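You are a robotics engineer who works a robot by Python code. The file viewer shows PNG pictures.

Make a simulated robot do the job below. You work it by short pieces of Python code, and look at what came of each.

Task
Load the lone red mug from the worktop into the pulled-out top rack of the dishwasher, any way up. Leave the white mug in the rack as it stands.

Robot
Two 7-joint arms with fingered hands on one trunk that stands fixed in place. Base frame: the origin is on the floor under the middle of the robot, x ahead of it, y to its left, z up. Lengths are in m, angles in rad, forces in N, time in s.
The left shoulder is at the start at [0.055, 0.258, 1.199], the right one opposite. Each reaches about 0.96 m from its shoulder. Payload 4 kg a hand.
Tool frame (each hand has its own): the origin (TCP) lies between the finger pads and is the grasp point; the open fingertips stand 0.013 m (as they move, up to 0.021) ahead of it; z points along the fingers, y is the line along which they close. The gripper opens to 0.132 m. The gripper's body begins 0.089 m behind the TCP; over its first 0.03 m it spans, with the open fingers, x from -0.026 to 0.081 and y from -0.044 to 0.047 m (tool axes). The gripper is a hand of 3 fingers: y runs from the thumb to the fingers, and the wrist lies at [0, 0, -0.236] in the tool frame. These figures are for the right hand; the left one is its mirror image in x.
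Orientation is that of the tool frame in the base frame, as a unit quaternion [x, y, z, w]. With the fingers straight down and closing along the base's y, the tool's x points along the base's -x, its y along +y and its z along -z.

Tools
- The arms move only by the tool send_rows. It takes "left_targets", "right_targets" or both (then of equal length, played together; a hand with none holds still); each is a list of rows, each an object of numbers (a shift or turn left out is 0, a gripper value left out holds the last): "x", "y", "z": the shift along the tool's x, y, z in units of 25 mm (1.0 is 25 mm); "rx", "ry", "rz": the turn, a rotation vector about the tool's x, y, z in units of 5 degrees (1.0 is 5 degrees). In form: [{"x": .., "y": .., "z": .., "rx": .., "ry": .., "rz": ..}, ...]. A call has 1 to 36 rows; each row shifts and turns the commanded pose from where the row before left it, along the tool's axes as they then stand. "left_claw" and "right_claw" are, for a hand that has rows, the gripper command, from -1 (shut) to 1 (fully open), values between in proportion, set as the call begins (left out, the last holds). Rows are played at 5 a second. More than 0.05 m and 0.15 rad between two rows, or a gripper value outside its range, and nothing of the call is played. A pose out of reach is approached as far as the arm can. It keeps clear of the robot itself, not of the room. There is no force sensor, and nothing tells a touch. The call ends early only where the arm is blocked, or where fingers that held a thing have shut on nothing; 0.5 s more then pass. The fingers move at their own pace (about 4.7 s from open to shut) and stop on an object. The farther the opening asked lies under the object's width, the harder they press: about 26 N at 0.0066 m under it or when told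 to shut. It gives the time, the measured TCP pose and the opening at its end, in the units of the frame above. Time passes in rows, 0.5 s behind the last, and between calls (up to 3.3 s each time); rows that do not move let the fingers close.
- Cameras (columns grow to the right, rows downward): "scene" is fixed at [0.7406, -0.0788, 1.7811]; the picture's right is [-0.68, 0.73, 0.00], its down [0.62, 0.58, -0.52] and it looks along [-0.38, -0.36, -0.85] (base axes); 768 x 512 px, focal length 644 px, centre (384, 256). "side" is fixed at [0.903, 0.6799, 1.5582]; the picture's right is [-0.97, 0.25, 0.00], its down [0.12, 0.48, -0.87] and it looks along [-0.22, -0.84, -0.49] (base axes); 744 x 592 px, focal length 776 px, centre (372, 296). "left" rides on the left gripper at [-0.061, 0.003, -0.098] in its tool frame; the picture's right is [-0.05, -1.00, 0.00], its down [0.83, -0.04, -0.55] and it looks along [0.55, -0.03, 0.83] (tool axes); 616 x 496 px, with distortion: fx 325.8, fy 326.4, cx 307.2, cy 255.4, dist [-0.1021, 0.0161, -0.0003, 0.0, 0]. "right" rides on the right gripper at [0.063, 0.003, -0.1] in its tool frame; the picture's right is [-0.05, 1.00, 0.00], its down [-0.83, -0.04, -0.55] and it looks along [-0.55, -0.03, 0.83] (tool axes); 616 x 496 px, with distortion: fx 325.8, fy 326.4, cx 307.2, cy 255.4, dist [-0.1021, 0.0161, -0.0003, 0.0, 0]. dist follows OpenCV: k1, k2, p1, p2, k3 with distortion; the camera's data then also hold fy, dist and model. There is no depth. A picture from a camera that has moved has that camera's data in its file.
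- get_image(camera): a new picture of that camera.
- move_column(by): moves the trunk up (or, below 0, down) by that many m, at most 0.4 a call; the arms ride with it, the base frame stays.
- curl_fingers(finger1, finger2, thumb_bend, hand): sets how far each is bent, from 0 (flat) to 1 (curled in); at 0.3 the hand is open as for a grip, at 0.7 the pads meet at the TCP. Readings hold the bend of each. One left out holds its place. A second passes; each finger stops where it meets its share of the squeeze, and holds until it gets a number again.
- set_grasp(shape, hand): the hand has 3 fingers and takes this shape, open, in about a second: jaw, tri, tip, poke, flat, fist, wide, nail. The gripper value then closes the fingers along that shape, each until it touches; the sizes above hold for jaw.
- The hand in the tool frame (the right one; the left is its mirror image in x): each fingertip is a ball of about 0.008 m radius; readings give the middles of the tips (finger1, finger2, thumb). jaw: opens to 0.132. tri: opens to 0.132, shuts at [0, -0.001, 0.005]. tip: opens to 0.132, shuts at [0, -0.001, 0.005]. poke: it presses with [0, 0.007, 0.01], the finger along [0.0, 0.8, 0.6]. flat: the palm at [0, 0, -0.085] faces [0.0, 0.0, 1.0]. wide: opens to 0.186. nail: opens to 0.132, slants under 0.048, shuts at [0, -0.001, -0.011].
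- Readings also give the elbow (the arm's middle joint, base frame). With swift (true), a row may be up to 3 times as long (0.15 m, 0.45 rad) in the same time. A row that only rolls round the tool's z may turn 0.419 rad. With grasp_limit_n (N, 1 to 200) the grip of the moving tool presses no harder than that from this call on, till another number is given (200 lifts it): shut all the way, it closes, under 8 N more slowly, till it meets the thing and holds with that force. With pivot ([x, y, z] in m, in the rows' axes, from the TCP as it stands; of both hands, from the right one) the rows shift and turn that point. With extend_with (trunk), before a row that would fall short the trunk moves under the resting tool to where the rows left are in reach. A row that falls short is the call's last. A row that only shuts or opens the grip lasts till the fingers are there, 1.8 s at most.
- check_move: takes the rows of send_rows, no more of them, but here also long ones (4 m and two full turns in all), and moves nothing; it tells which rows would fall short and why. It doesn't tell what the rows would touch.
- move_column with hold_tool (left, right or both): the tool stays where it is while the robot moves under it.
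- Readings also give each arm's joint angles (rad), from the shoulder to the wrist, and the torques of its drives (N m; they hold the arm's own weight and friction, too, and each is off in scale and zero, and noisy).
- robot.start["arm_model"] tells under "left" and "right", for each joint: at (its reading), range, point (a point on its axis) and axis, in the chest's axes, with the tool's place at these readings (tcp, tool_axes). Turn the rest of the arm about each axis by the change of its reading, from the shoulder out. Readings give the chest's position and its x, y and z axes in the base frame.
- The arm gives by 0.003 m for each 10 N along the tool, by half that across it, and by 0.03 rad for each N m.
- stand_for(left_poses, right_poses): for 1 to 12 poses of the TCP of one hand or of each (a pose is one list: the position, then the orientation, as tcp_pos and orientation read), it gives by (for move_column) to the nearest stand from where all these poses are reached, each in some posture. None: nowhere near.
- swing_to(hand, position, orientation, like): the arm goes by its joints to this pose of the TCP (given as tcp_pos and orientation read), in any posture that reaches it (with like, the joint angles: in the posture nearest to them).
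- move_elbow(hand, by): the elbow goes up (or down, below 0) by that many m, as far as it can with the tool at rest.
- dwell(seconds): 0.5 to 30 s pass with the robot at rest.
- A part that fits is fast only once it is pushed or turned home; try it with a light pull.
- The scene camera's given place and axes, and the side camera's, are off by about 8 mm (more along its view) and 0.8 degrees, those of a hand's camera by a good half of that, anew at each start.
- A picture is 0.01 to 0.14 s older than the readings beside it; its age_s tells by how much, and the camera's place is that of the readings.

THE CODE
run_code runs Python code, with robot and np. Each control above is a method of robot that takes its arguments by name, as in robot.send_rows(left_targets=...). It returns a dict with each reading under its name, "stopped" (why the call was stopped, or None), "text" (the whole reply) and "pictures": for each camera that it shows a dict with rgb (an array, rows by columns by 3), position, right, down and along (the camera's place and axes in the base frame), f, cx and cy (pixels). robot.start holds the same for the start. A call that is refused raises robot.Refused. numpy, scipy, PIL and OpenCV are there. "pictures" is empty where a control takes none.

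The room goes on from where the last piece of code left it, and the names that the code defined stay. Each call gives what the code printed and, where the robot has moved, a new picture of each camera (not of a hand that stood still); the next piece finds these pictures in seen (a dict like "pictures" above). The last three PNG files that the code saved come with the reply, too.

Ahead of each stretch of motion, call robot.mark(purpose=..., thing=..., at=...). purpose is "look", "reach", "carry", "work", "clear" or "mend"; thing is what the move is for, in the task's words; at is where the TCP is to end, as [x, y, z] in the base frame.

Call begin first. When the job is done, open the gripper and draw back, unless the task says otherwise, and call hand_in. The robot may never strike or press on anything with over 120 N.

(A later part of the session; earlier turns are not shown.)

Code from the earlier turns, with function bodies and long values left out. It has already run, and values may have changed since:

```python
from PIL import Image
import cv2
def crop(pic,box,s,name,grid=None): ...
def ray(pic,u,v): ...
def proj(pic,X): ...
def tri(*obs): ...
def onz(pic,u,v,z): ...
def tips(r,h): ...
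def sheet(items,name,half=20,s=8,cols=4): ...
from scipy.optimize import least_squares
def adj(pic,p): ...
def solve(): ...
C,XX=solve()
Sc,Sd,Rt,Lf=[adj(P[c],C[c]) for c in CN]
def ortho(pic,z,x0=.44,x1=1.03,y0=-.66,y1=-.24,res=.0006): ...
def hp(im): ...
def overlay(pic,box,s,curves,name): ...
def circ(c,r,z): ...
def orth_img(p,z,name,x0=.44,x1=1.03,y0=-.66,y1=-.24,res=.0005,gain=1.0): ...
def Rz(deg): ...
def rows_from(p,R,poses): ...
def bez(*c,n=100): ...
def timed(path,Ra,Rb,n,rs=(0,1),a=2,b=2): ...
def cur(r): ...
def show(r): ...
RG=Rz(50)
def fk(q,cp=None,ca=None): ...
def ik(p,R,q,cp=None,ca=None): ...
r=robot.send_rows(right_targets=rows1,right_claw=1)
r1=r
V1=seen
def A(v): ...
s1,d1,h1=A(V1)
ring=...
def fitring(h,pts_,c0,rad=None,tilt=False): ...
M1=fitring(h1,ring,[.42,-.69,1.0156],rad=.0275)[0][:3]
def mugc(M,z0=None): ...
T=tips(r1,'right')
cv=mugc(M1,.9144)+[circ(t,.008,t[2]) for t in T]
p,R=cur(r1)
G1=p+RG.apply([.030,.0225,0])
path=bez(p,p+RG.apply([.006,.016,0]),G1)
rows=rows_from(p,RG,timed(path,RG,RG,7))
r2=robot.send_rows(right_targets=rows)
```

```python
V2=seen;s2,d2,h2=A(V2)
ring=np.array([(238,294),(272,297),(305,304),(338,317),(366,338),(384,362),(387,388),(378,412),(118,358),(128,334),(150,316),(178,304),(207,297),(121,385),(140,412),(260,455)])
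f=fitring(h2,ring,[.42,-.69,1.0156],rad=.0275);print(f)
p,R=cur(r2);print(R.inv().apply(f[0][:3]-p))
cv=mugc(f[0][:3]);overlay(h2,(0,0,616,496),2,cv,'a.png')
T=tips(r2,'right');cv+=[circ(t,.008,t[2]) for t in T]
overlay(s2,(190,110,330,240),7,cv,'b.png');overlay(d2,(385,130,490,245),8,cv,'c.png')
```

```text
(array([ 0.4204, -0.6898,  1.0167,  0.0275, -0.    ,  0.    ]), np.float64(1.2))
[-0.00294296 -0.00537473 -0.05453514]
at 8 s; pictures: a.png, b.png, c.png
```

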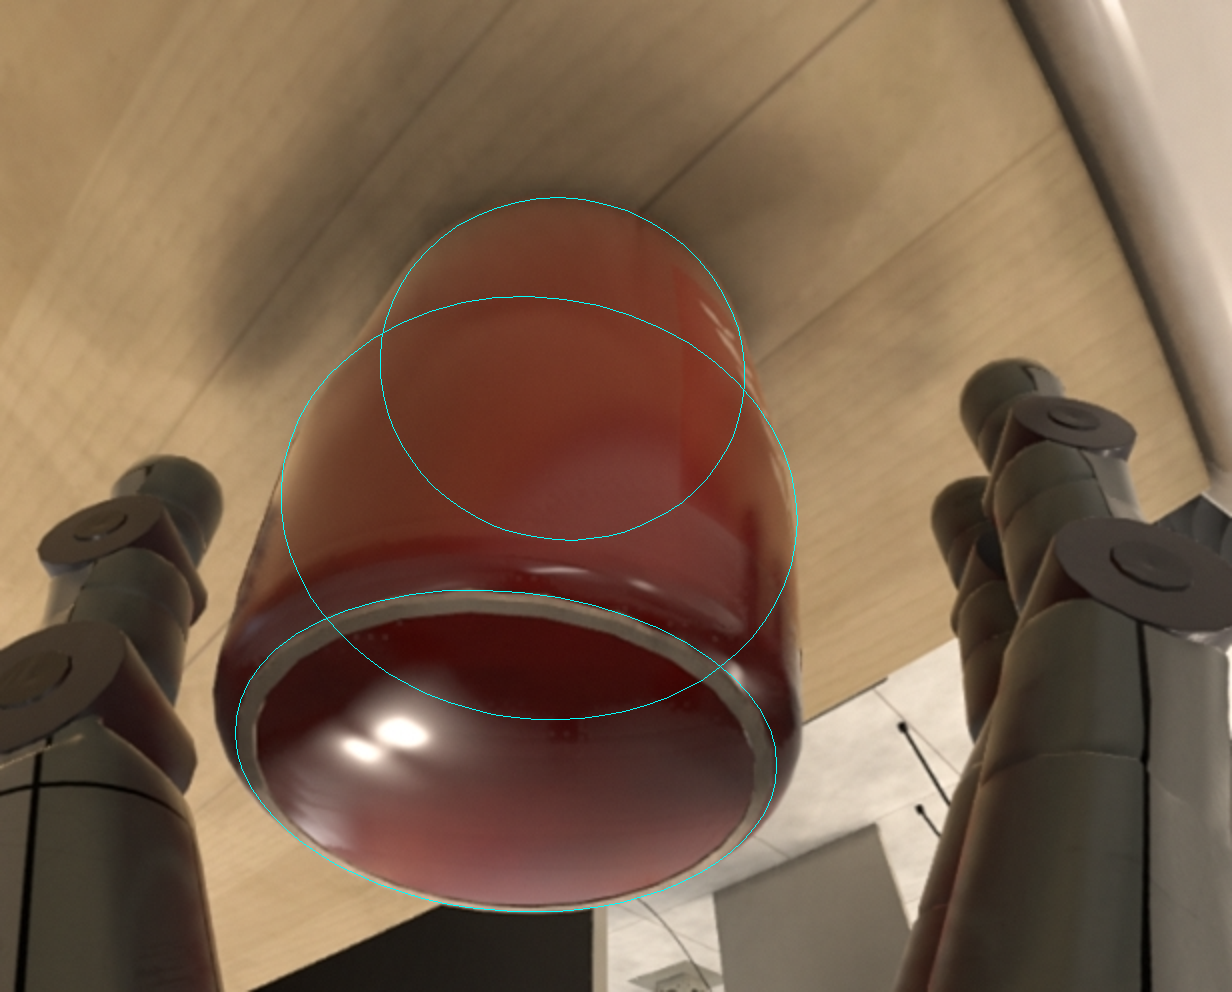

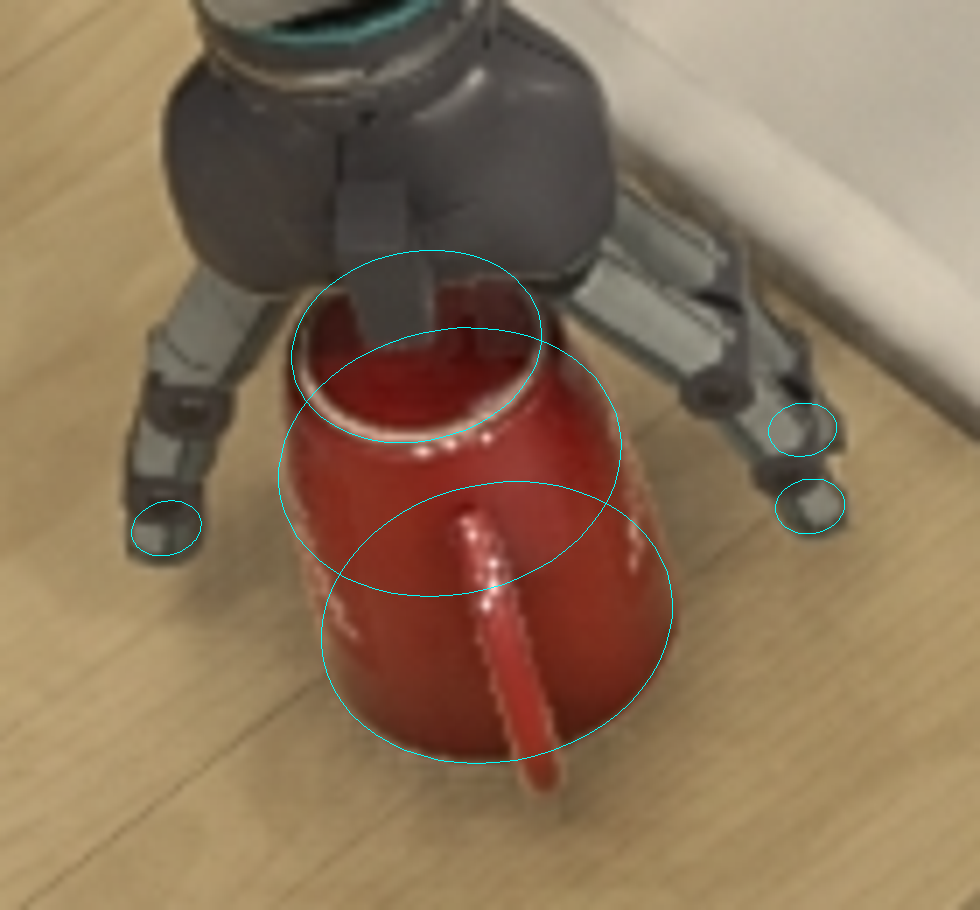

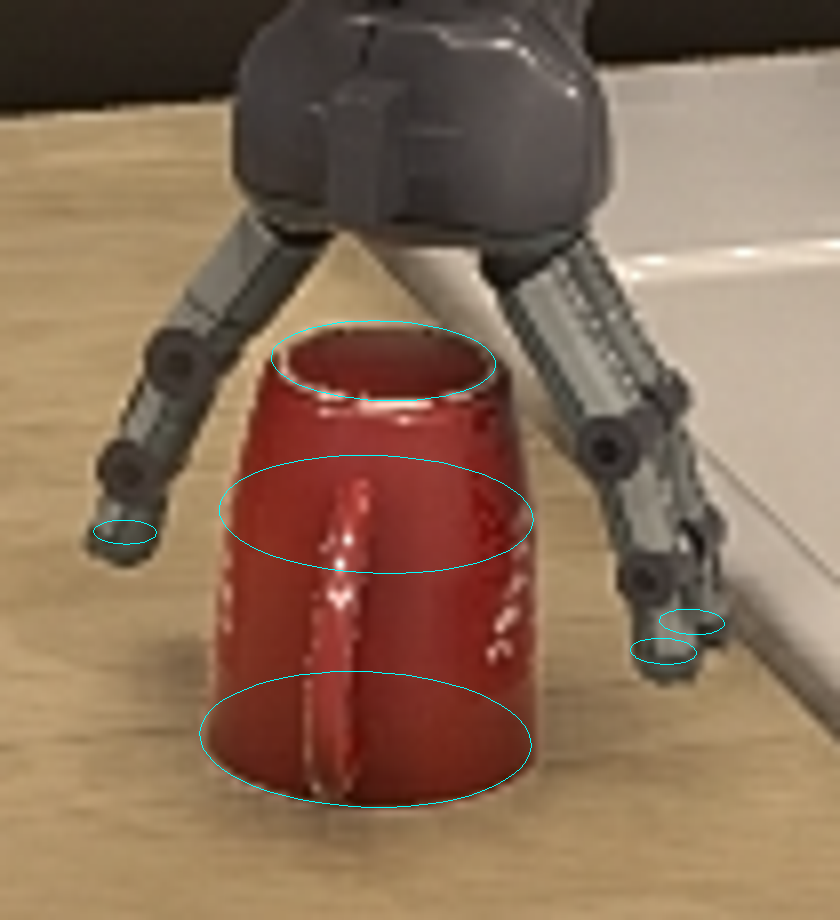

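```python
p,R=cur(r2)
for n,a,b in [('th mid',(216.2,168.1),(406.6,174.5)),('th dist',(213.1,181.4),(400.1,188)),('f2 mid',(291.2,165.5),(460.4,185.8)),('f2 dist',(301.6,177.1),(465.1,202))]:
    X,e=tri((s2,*a),(d2,*b));print(n,R.inv().apply(X-p).round(4),e)
def onx(pic,u,v,x):
    o,d=ray(pic,u,v);o=R.inv().apply(o-p);d=R.inv().apply(d);return (o+d*(x-o[0])/d[0]).round(4)
for u,v in [(330,245),(265,320),(215,400),(165,500)]: print('thumb inner',onx(d2,385+u/8-.5,130+v/8-.5,0))
for u,v in [(485,280),(530,365),(580,455),(620,570)]: print('f2 inner',onx(d2,385+u/8-.5,130+v/8-.5,-.012))
```

```text
th mid [-0.0102 -0.0571 -0.0489] [0.0, 0.0]
th dist [-0.0113 -0.0696 -0.0186] [0.0005, 0.0005]
f2 mid [-0.0184  0.0584 -0.0471] [0.0003, 0.0003]
f2 dist [-0.018   0.0702 -0.0157] [0.0001, 0.0001]
thumb inner [ 0.     -0.0216 -0.0809]
thumb inner [ 0.     -0.038  -0.0589]
thumb inner [ 0.     -0.0508 -0.0359]
thumb inner [ 0.     -0.0637 -0.0069]
f2 inner [-0.012   0.0232 -0.0827]
f2 inner [-0.012   0.0358 -0.0631]
f2 inner [-0.012   0.0498 -0.0423]
f2 inner [-0.012   0.0617 -0.0145]
at 8 s; pictures: none, as the robot has not moved
```

```python
dl=np.array([-.002,-.004,-.007])
G2=p+RG.apply(dl)
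robot.mark(purpose="reach",thing="red mug",at=[float(v) for v in G2])
rows=[dict(zip('xyz',map(float,dl/.025/4)))]*4+[{'x':0.}]*9
r3=robot.send_rows(right_targets=rows,right_claw=-1);show(r3)
```

```text
stopped None
time_s 10.7
right_tcp_pos [0.4191, -0.6904, 0.9692]
right_orientation [-0.423, 0.906, 0.002, -0.002]
right_opening 0.0711
right_bend [0.5, 0.5, 0.48]
right_fingertips [[0.0118, 0.0421, 0.0042], [-0.0118, 0.0426, 0.0048], [0.001, -0.0464, 0.0036]]
right_joint angles [0.372, 1.857, -0.553, 1.358, -1.227, 1.342, 0.332]
right_joint torques [8.95, 20.32, 9.22, -2.33, 0.87, -0.29, -0.07]
right_elbow [0.0652, -0.5896, 1.2837]
chest position [0.0201, -0.0029, 1.203]
at 11 s; pictures: scene, right, side
```

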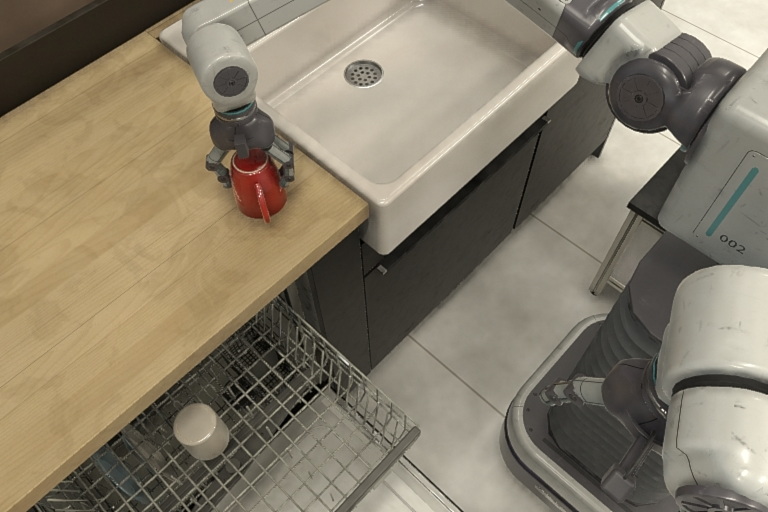

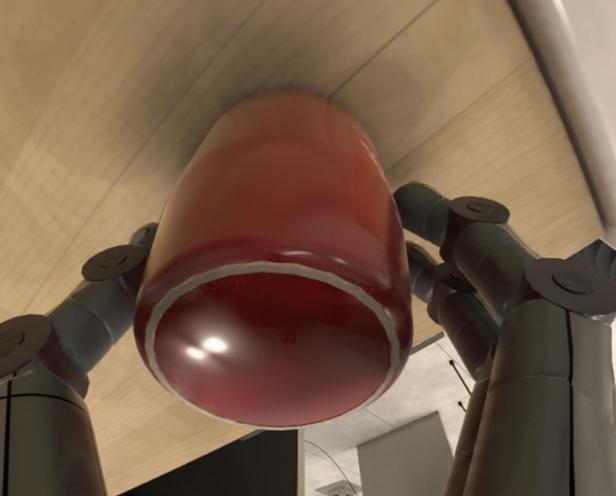

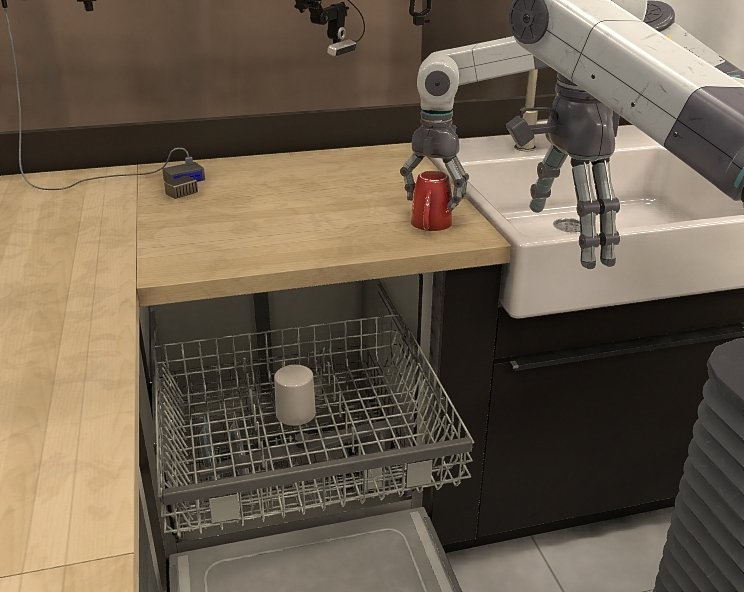

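```python
V3=seen
p,R=cur(r3);L=p+[0.003,0.006,.06]
rows=rows_from(p,RG,timed(bez(p,p+[0,0,.04],L),RG,RG,7))
print(robot.check_move(right_targets=rows)['text'])
robot.mark(purpose="carry",thing="red mug",at=[float(v) for v in L])
r4=robot.send_rows(right_targets=rows);show(r4)
```

```text
every row is in reach
right fingertips at the last pose, as now bent (base frame): [[0.383, -0.665, 1.023], [0.399, -0.647, 1.023], [0.458, -0.713, 1.025]]
stopped None
time_s 12.6
right_tcp_pos [0.4223, -0.684, 1.0271]
right_orientation [-0.423, 0.906, 0.002, -0.002]
right_opening 0.0683
right_bend [0.5, 0.5, 0.48]
right_fingertips [[0.0117, 0.0406, 0.0055], [-0.0121, 0.0412, 0.0051], [-0.0002, -0.0451, 0.004]]
right_joint angles [0.372, 1.909, -0.456, 1.349, -1.206, 1.452, 0.339]
right_joint torques [8.71, 20.28, 10.45, -3.31, 0.91, -0.12, -0.12]
right_elbow [0.0643, -0.5793, 1.3012]
chest position [0.0204, -0.0032, 1.2029]
at 13 s; pictures: scene, right, side
```

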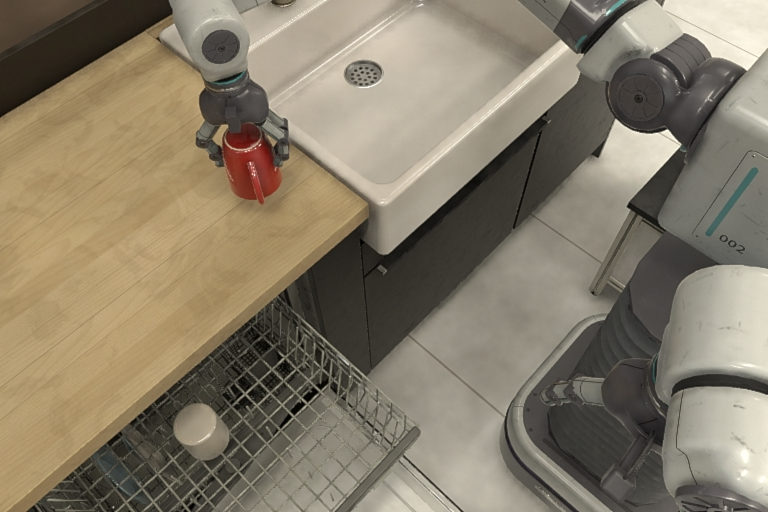

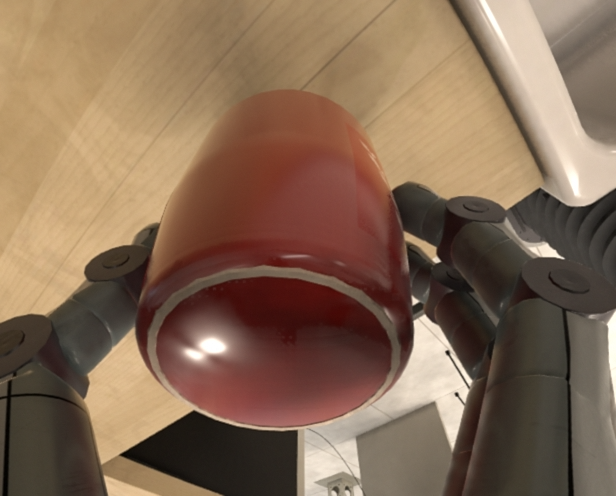

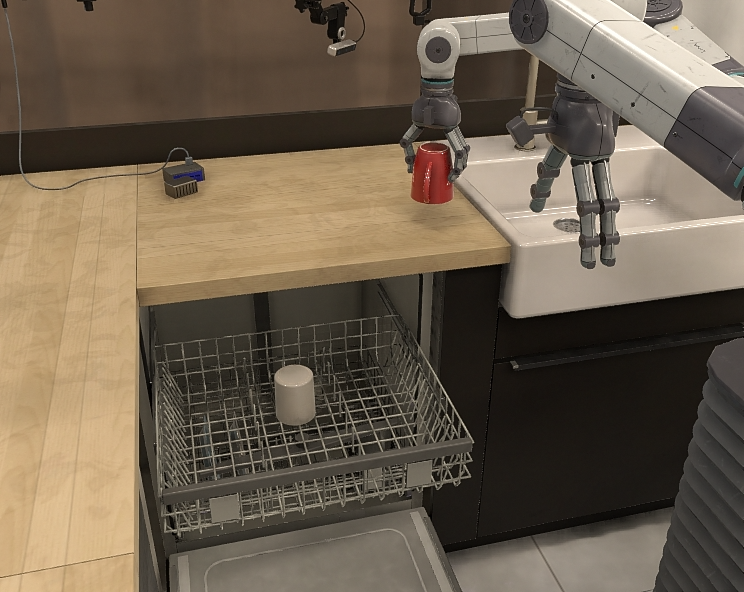

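```python
V4=seen
p,R=cur(r4);H=np.array([.578,-.412,.95])
path=bez(p,[.48,-.57,1.05],[H[0],H[1],1.06],H)
poses=timed(path,RG,RG,20)
print(np.array([x for x,_ in poses]).round(3)[::2])
rows=rows_from(p,RG,poses)
t=robot.check_move(right_targets=rows)['text'];print(t)
if 'every row is in reach' in t:
    robot.mark(purpose="carry",thing="red mug",at=[float(v) for v in H])
    r5=robot.send_rows(right_targets=rows);show(r5)
```

```text
[[ 0.423 -0.682  1.028]
 [ 0.432 -0.665  1.031]
 [ 0.448 -0.635  1.036]
 [ 0.47  -0.595  1.04 ]
 [ 0.496 -0.55   1.042]
 [ 0.523 -0.504  1.038]
 [ 0.548 -0.461  1.026]
 [ 0.568 -0.429  1.001]
 [ 0.577 -0.414  0.972]
 [ 0.578 -0.412  0.953]]
every row is in reach
right fingertips at the last pose, as now bent (base frame): [[0.54, -0.394, 0.946], [0.556, -0.376, 0.946], [0.614, -0.441, 0.947]]
stopped None
time_s 16.8
right_tcp_pos [0.5784, -0.4113, 0.9507]
right_orientation [-0.423, 0.906, 0.002, -0.002]
right_opening 0.0683
right_bend [0.5, 0.5, 0.48]
right_fingertips [[0.0117, 0.0406, 0.0055], [-0.0121, 0.0412, 0.0051], [-0.0002, -0.0451, 0.004]]
right_joint angles [-0.66, 2.306, 0.339, 1.468, -0.953, 1.103, 0.86]
right_joint torques [19.14, 7.5, 8.02, -4.31, 0.8, -0.17, -0.05]
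right_elbow [0.2455, -0.5021, 1.3414]
chest position [0.0217, -0.0022, 1.2036]
at 17 s; pictures: scene, right, side
```

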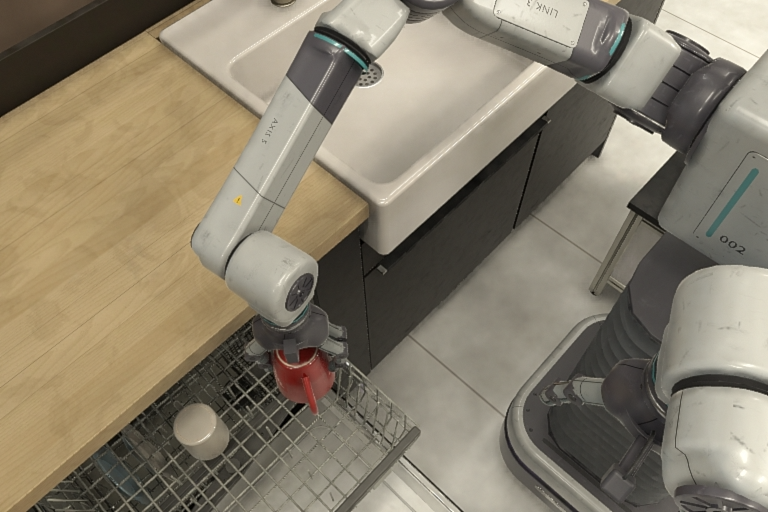

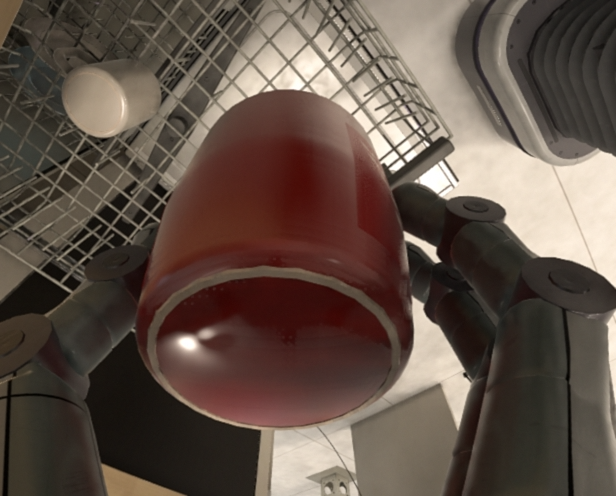

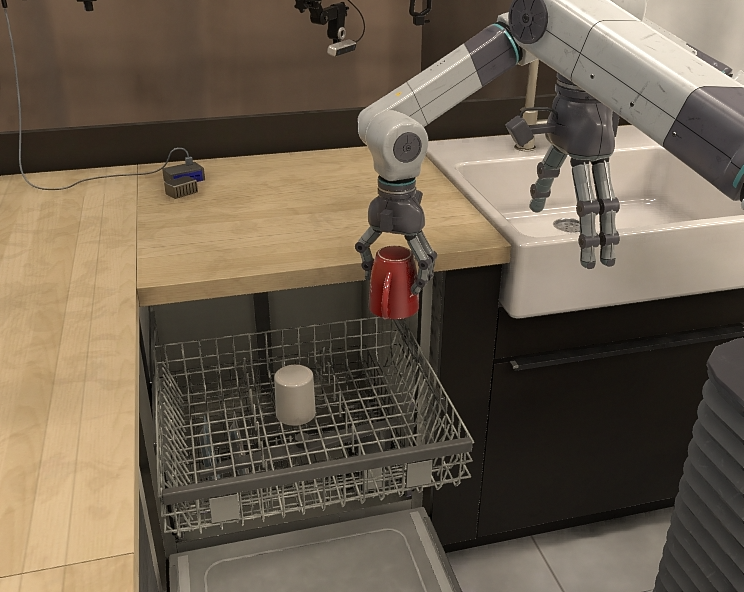

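```python
V5=seen;s5,d5,h5=A(V5)
q5=np.array(r5['right_joint angles']);a,b,J=fk(q5,r5['chest position'],r5['chest axes']);print(a,J.round(3))
print('disc',tri((s5,300,292),(d5,406,148)))
print('bracket',tri((s5,193,240),(d5,360,116)))
for (u,v),z in [((192,240),1.187),((235,170),1.22),((285,78),1.27),((315,32),1.29)]: print(onz(s5,u,v,z))
# predicted arm at the set-down, trunk 0.2 lower
for y in (-.412,-.38):
    q=q5;cp=np.array(r5['chest position'])-[0,0,.2]
    for z in np.linspace(.75,.632,6): q,e=ik(np.array([.578,y,z]),RG,q,cp,r5['chest axes'])
    print(y,q.round(2),e,fk(q,cp,r5['chest axes'])[2][3:].round(3))
orth_img(h5,.576,'a.png',x0=.44,x1=.85,res=.0004)
crop(s5,(170,130,400,430),4,'b.png',20)
```

```text
[ 0.57560479 -0.40873151  0.95372588] [[ 0.057 -0.184  1.199]
 [ 0.057 -0.258  1.199]
 [ 0.106 -0.334  1.247]
 [ 0.246 -0.503  1.342]
 [ 0.364 -0.51   1.305]
 [ 0.576 -0.408  1.19 ]
 [ 0.576 -0.409  1.135]]
disc (array([ 0.574 , -0.3772,  1.1864]), [0.0013, 0.0013])
bracket (array([ 0.6135, -0.5018,  1.2011]), [0.0006, 0.0006])
[ 0.6106 -0.5126  1.187 ]
[ 0.5267 -0.5287  1.22  ]
[ 0.4217 -0.5511  1.27  ]
[ 0.3607 -0.5633  1.29  ]
-0.412 [-0.94  2.34  0.36  1.39 -0.95  0.89  0.84] 3.0952802352997347e-06 [[ 0.286 -0.494  1.089]
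 [ 0.393 -0.505  1.028]
 [ 0.578 -0.412  0.868]
 [ 0.578 -0.412  0.813]]
-0.38 [-0.94  2.39  0.37  1.42 -0.95  0.87  0.91] 2.834624045278851e-06 [[ 0.296 -0.482  1.094]
 [ 0.402 -0.485  1.031]
 [ 0.578 -0.38   0.868]
 [ 0.578 -0.38   0.813]]
at 17 s; pictures: a.png, b.png
```

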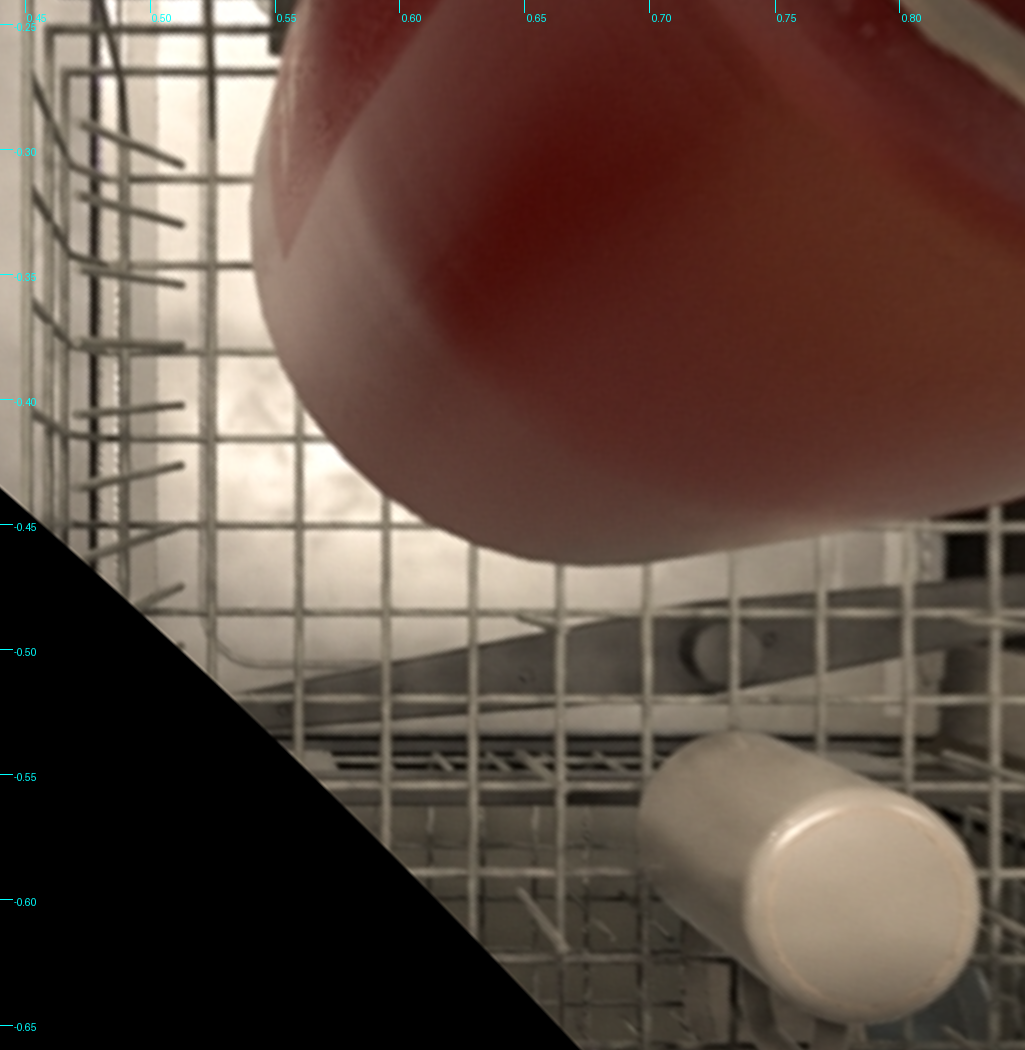

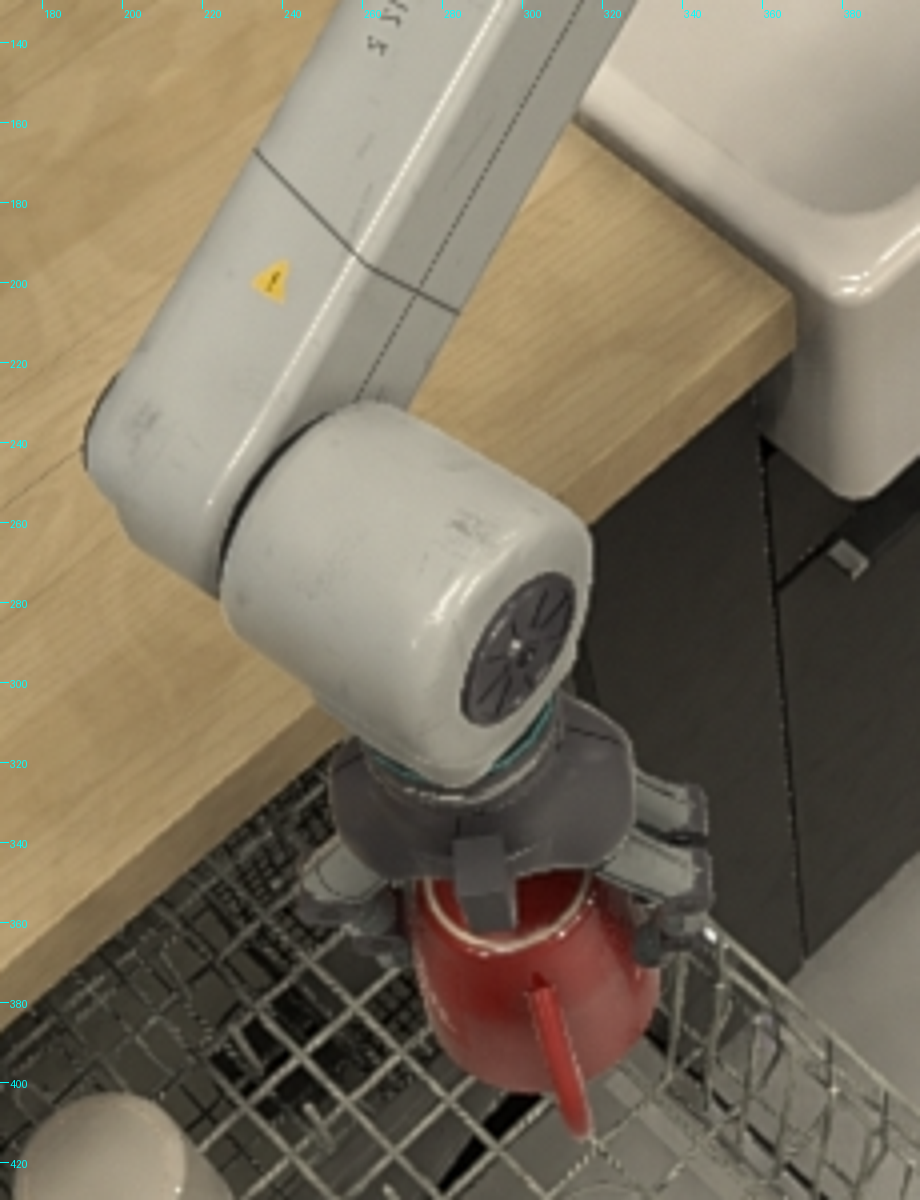

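```python
robot.mark(purpose="carry",thing="red mug",at=[.578,-.412,.75])
r6=robot.move_column(by=-.2);print(r6['text'])
```

```text
time_s: 19.9
left_tcp_pos: [0.4849, -0.0432, 0.9985]
left_orientation: [0.001, 1.0, 0.0, 0.002]
left_opening: 0.1319
left_shape: jaw
left_bend: [0.3, 0.3, 0.3]
left_fingertips: [[-0.0122, 0.0735, 0.0046], [0.0118, 0.0733, 0.0047], [0.0002, -0.0744, 0.0039]]
left_joint angles: [2.354, 0.188, -1.185, 1.513, -1.264, 2.011, -0.12]
left_joint torques: [18.93, 3.84, 8.93, -0.17, 0.74, 0.03, 0.03]
left_elbow: [0.475, 0.2931, 1.0685]
right_tcp_pos: [0.5774, -0.412, 0.7532]
right_orientation: [-0.423, 0.906, 0.002, 0.0]
right_opening: 0.0683
right_shape: jaw
right_bend: [0.5, 0.5, 0.48]
right_fingertips: [[0.0117, 0.0406, 0.0055], [-0.0121, 0.0412, 0.0051], [-0.0002, -0.0451, 0.004]]
right_joint angles: [0.166, 2.244, -0.01, 1.836, -0.983, 1.101, 0.922]
right_joint torques: [13.73, 11.87, 8.26, -4.6, 0.95, -0.2, -0.12]
right_elbow: [0.2479, -0.525, 1.1453]
trunk travel left (down, up): [-0.032, 0.43]
chest position: [0.1257, -0.001, 0.9696]
chest axes: [[0.8906, 0.0007, -0.4548], [0.0001, 1.0, 0.0018], [0.4548, -0.0016, 0.8906]]
at 20 s; pictures: scene, right, left, side
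```

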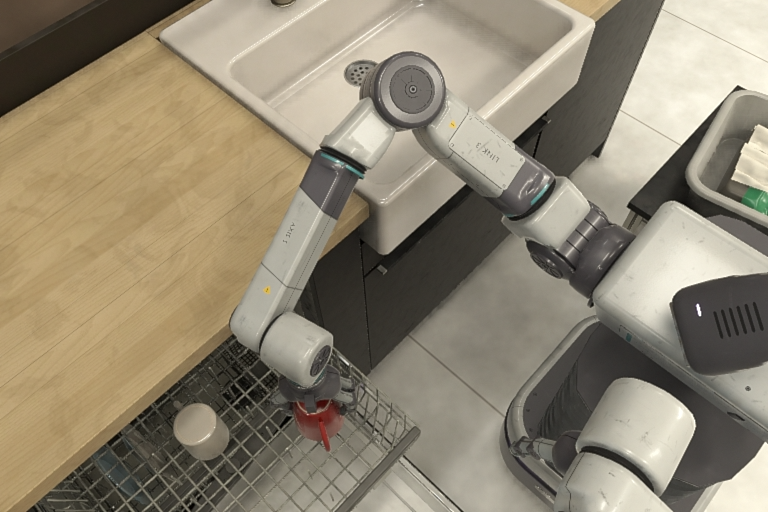

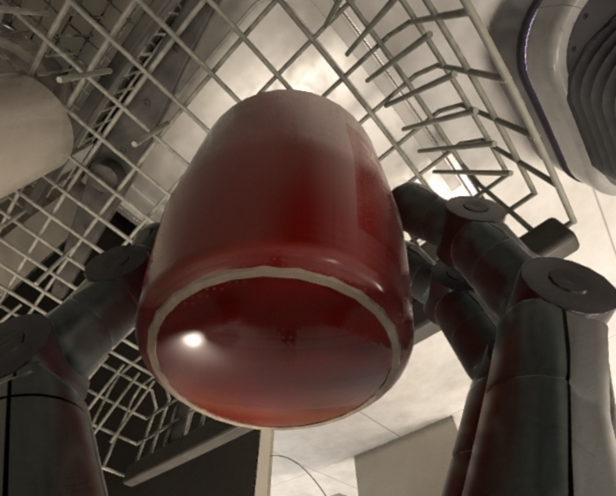

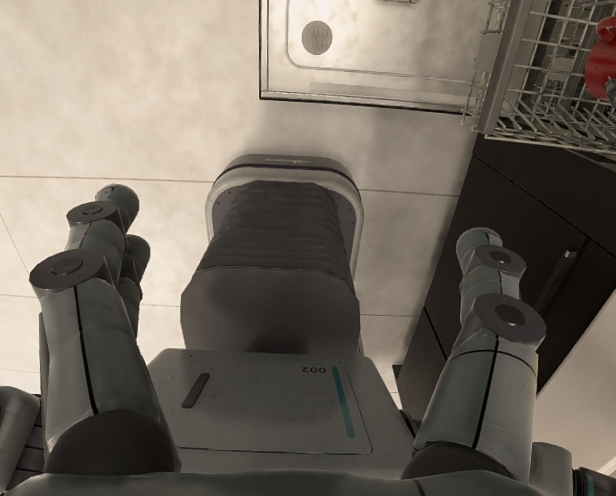

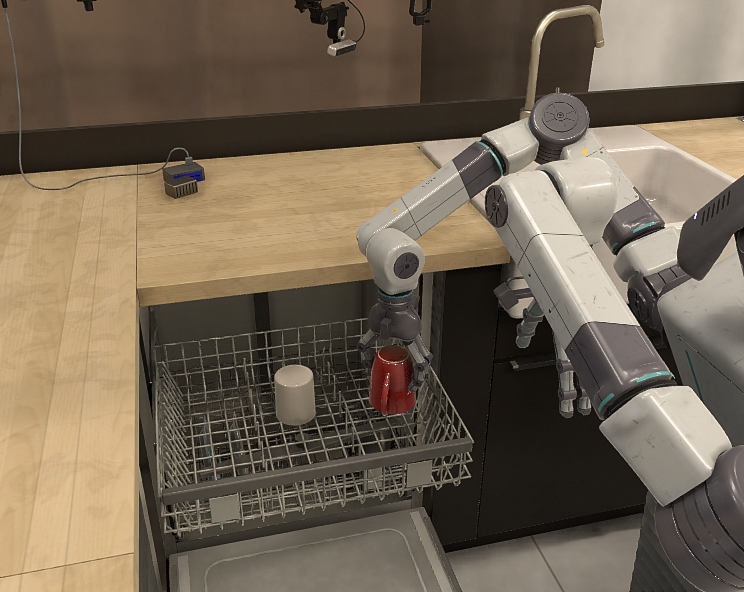

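```python
V6=seen;s6,d6,h6=A(V6)
# ring edge points, found along radial lines
def ringpts(h,c):
    g=cv2.GaussianBlur(h['rgb'].astype(np.float32),(0,0),.8);ratio=g[...,1]/(g[...,0]+5)
    out=[]
    for t in np.linspace(0,2*np.pi,72,endpoint=False):
        rr=np.linspace(.023,.0295,66);uv=proj(h,np.c_[c[0]+rr*np.cos(t),c[1]+rr*np.sin(t),np.full(66,c[2])]).astype(np.float32)
        v=cv2.remap(ratio,uv[None,:,0],uv[None,:,1],cv2.INTER_LINEAR)[0]
        i=v.argmax()
        if v[i]>.65 and v[-1]<.45:
            j=i+np.argmax(v[i:]<(v[i]+v[i:].min())/2);out.append(uv[j])
    return out
for rr_,VV in ((r3,V3),(r4,V4),(r6,V6)):
    h=A(VV)[2];p,R=cur(rr_);c=p+R.apply([0,-.001,-.048]);pp=ringpts(h,c);f=fitring(h,pp,c,rad=.0275);print(len(pp),f,R.inv().apply(f[0][:3]-p).round(4))
M6=f[0][:3]
for z in np.arange(.568,.586,.002):
    a,b=[hp(ortho(p_,z,.53,.69,-.53,-.47,.0004)) for p_ in (h6,h5)]
    c=hp(ortho(Sc,z,.53,.69,-.53,-.47,.0004))
    print(round(z,3),np.corrcoef(a.ravel(),b.ravel())[0,1].round(2),np.corrcoef(a.ravel(),c.ravel())[0,1].round(2))
orth_img(h6,.576,'a.png',x0=.44,x1=.85,res=.0004)
overlay(d6,(345,320,485,500),5,mugc(M6),'b.png');overlay(s6,(250,350,400,480),6,mugc(M6),'c.png')
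q=np.array(r6['right_joint angles']);print(fk(q,r6['chest position'],r6['chest axes'])[2][3:].round(3))
for x in bez(cur(r6)[0],[.578,-.38,.632],n=6): q,e=ik(x,RG,q,r6['chest position'],r6['chest axes'])
print(q.round(2),fk(q,r6['chest position'],r6['chest axes'])[2][3:].round(3))
```

```text
16 (array([ 0.4199, -0.6899,  1.016 ,  0.0275,  0.    ,  0.    ]), np.float64(0.9)) [-0.0008 -0.     -0.0468]
15 (array([ 0.4222, -0.6853,  1.0809,  0.0275, -0.    , -0.    ]), np.float64(2.1)) [ 0.0012 -0.0005 -0.0538]
14 (array([ 0.5779, -0.4116,  0.8033,  0.0275, -0.    ,  0.    ]), np.float64(1.8)) [-0.0007  0.0001 -0.0501]
0.568 0.3 0.08
0.57 0.3 0.05
0.572 0.3 0.01
0.574 0.31 -0.02
0.576 0.3 -0.04
0.578 0.3 -0.02
0.58 0.28 0.03
0.582 0.26 0.09
0.584 0.23 0.13
0.586 0.2 0.13
[[ 0.251 -0.523  1.146]
 [ 0.368 -0.523  1.108]
 [ 0.574 -0.409  0.994]
 [ 0.574 -0.409  0.939]]
[-0.2   2.3   0.08  1.83 -1.05  0.81  1.03] [[ 0.325 -0.508  1.113]
 [ 0.426 -0.502  1.043]
 [ 0.578 -0.38   0.868]
 [ 0.578 -0.38   0.813]]
at 20 s; pictures: a.png, b.png, c.png
```

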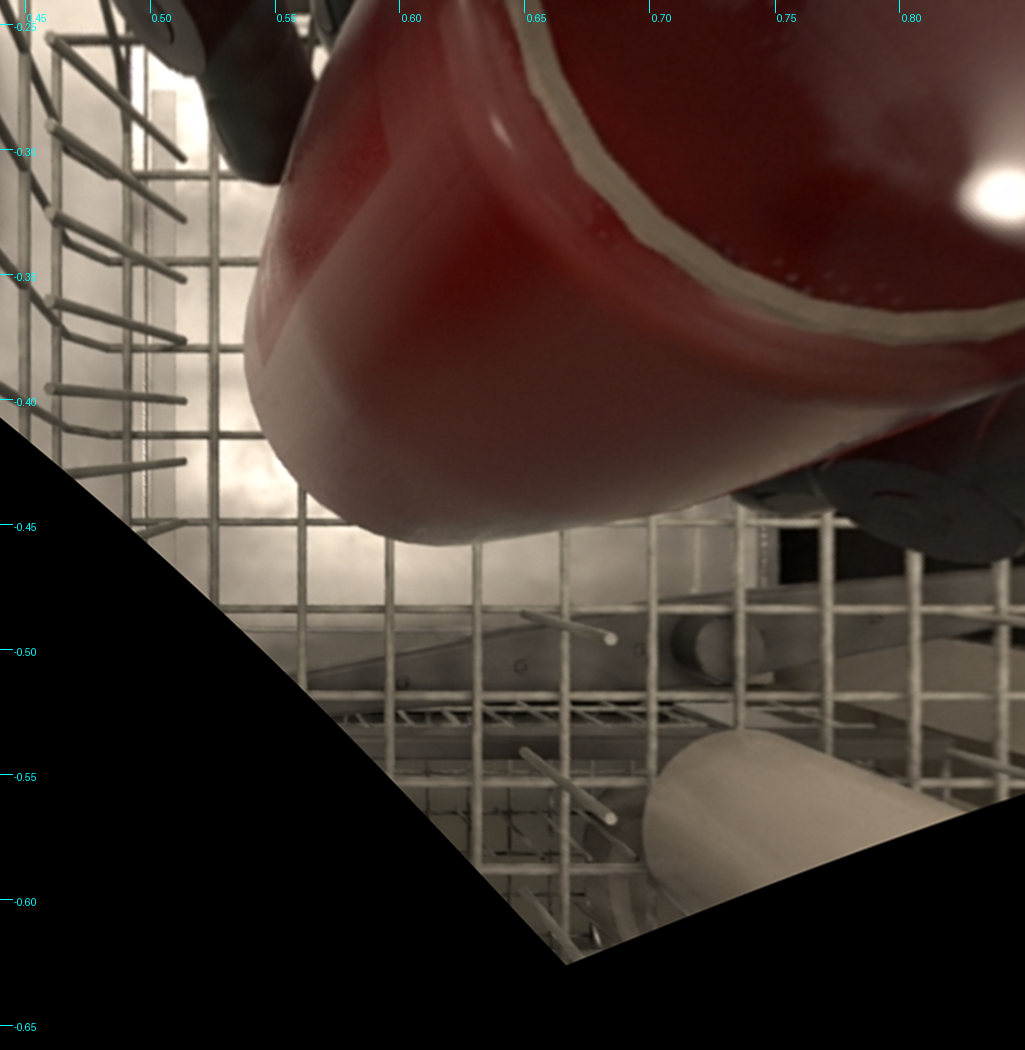

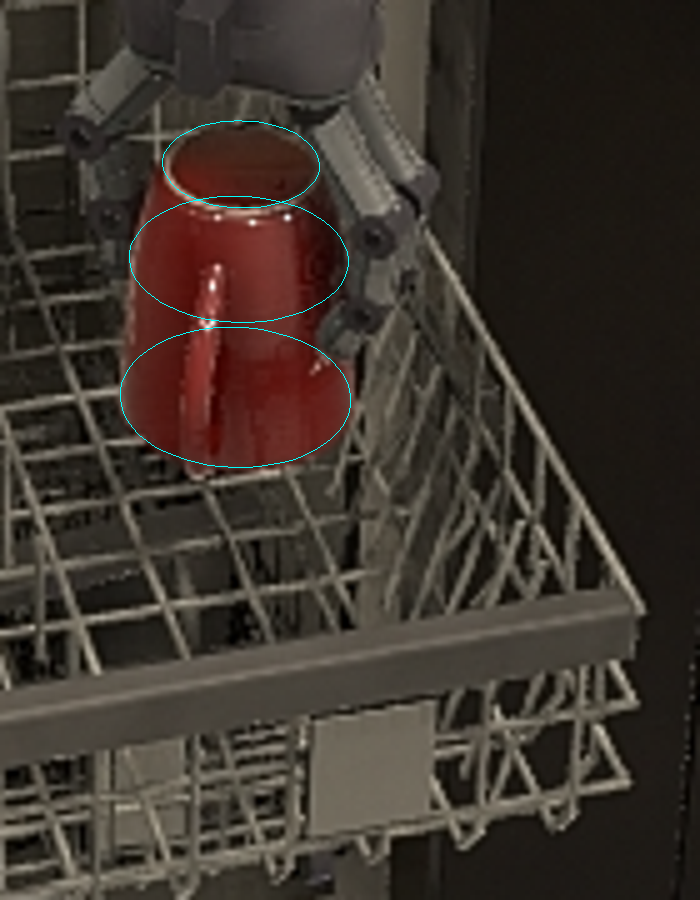

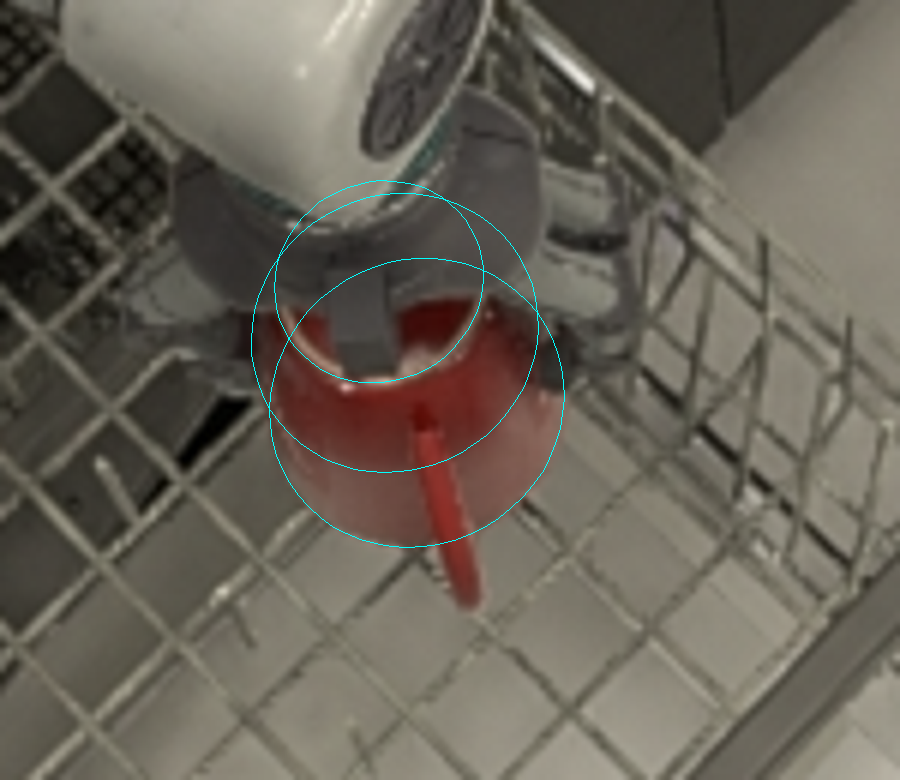

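```python
p,R=cur(r6);D=np.array([.579,-.381,.634])
path=np.r_[bez(p,[D[0],D[1],.745],[D[0],D[1],.70]),bez([D[0],D[1],.70],D)]
rows=rows_from(p,RG,timed(path,RG,RG,18,a=2,b=3))
t=robot.check_move(right_targets=rows)['text'];print(t)
if 'every row is in reach' in t:
    robot.mark(purpose="carry",thing="red mug",at=[float(v) for v in D])
    r7=robot.send_rows(right_targets=rows);show(r7)
```

```text
every row is in reach
right fingertips at the last pose, as now bent (base frame): [[0.542, -0.364, 0.626], [0.557, -0.345, 0.626], [0.615, -0.41, 0.628]]
stopped None
time_s 23.6
right_tcp_pos [0.5797, -0.3803, 0.6326]
right_orientation [-0.423, 0.906, 0.0, -0.001]
right_opening 0.0683
right_bend [0.5, 0.5, 0.48]
right_fingertips [[0.0117, 0.0406, 0.0055], [-0.0121, 0.0412, 0.0051], [-0.0002, -0.0451, 0.004]]
right_joint angles [-0.178, 2.309, 0.068, 1.84, -1.047, 0.813, 1.035]
right_joint torques [13.9, 7.77, 6.48, -2.81, 0.72, -0.22, -0.11]
right_elbow [0.3175, -0.5072, 1.12]
chest position [0.1291, -0.0018, 0.9694]
at 24 s; pictures: scene, right, side
```

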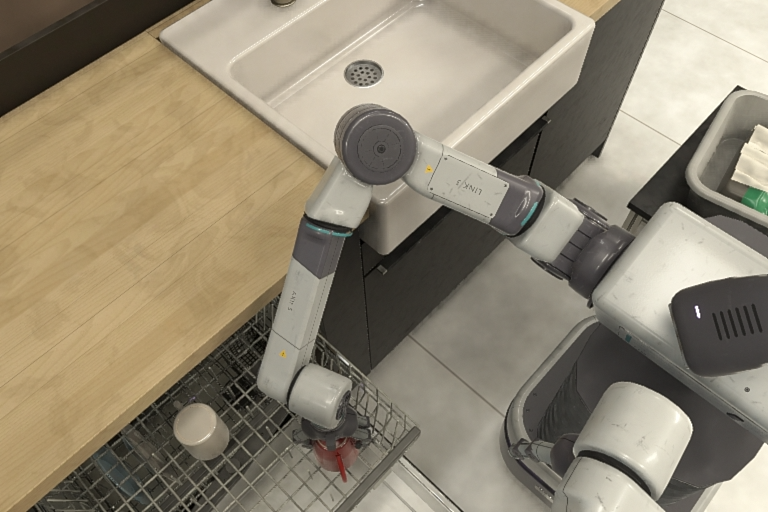

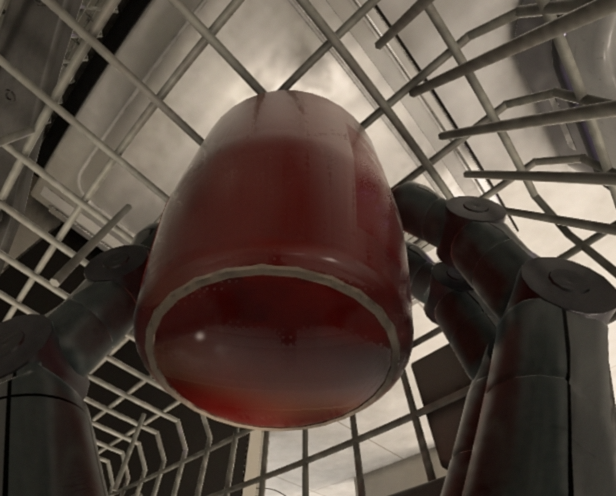

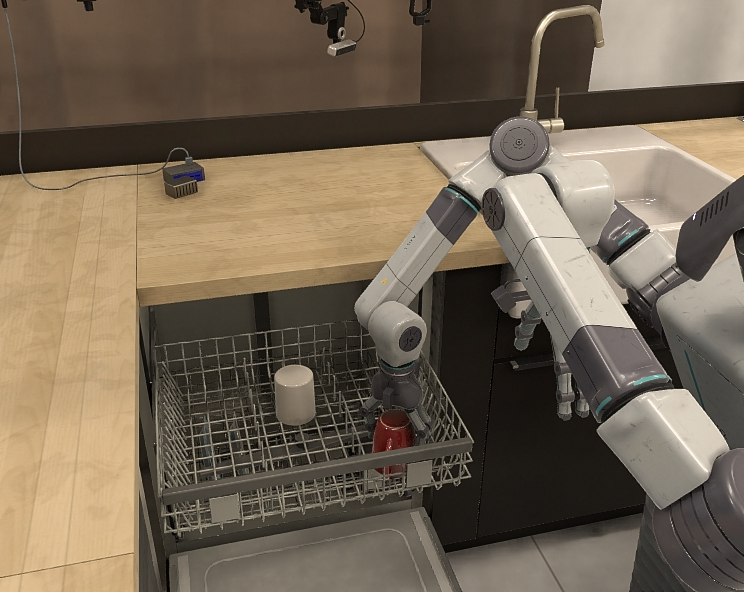

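```python
V7=seen;s7,d7,h7=A(V7)
orth_img(h7,.576,'a.png',x0=.47,x1=.73,y0=-.52,y1=-.30,res=.00025)
im=np.dstack([h7['rgb'][...,1],h6['rgb'][...,1],h6['rgb'][...,1]]);im2=np.dstack([h7['rgb'][...,1],V3['right']['rgb'][...,1],V3['right']['rgb'][...,1]])
Image.fromarray(np.clip(np.hstack([im[70:450,100:450],im2[70:450,100:450]])*1.6,0,255).astype(np.uint8)).resize((1400,760),Image.BICUBIC).save('b.png')
crop(d7,(345,380,485,500),7,'c.png',10)
```

```text
at 24 s; pictures: a.png, b.png, c.png
```

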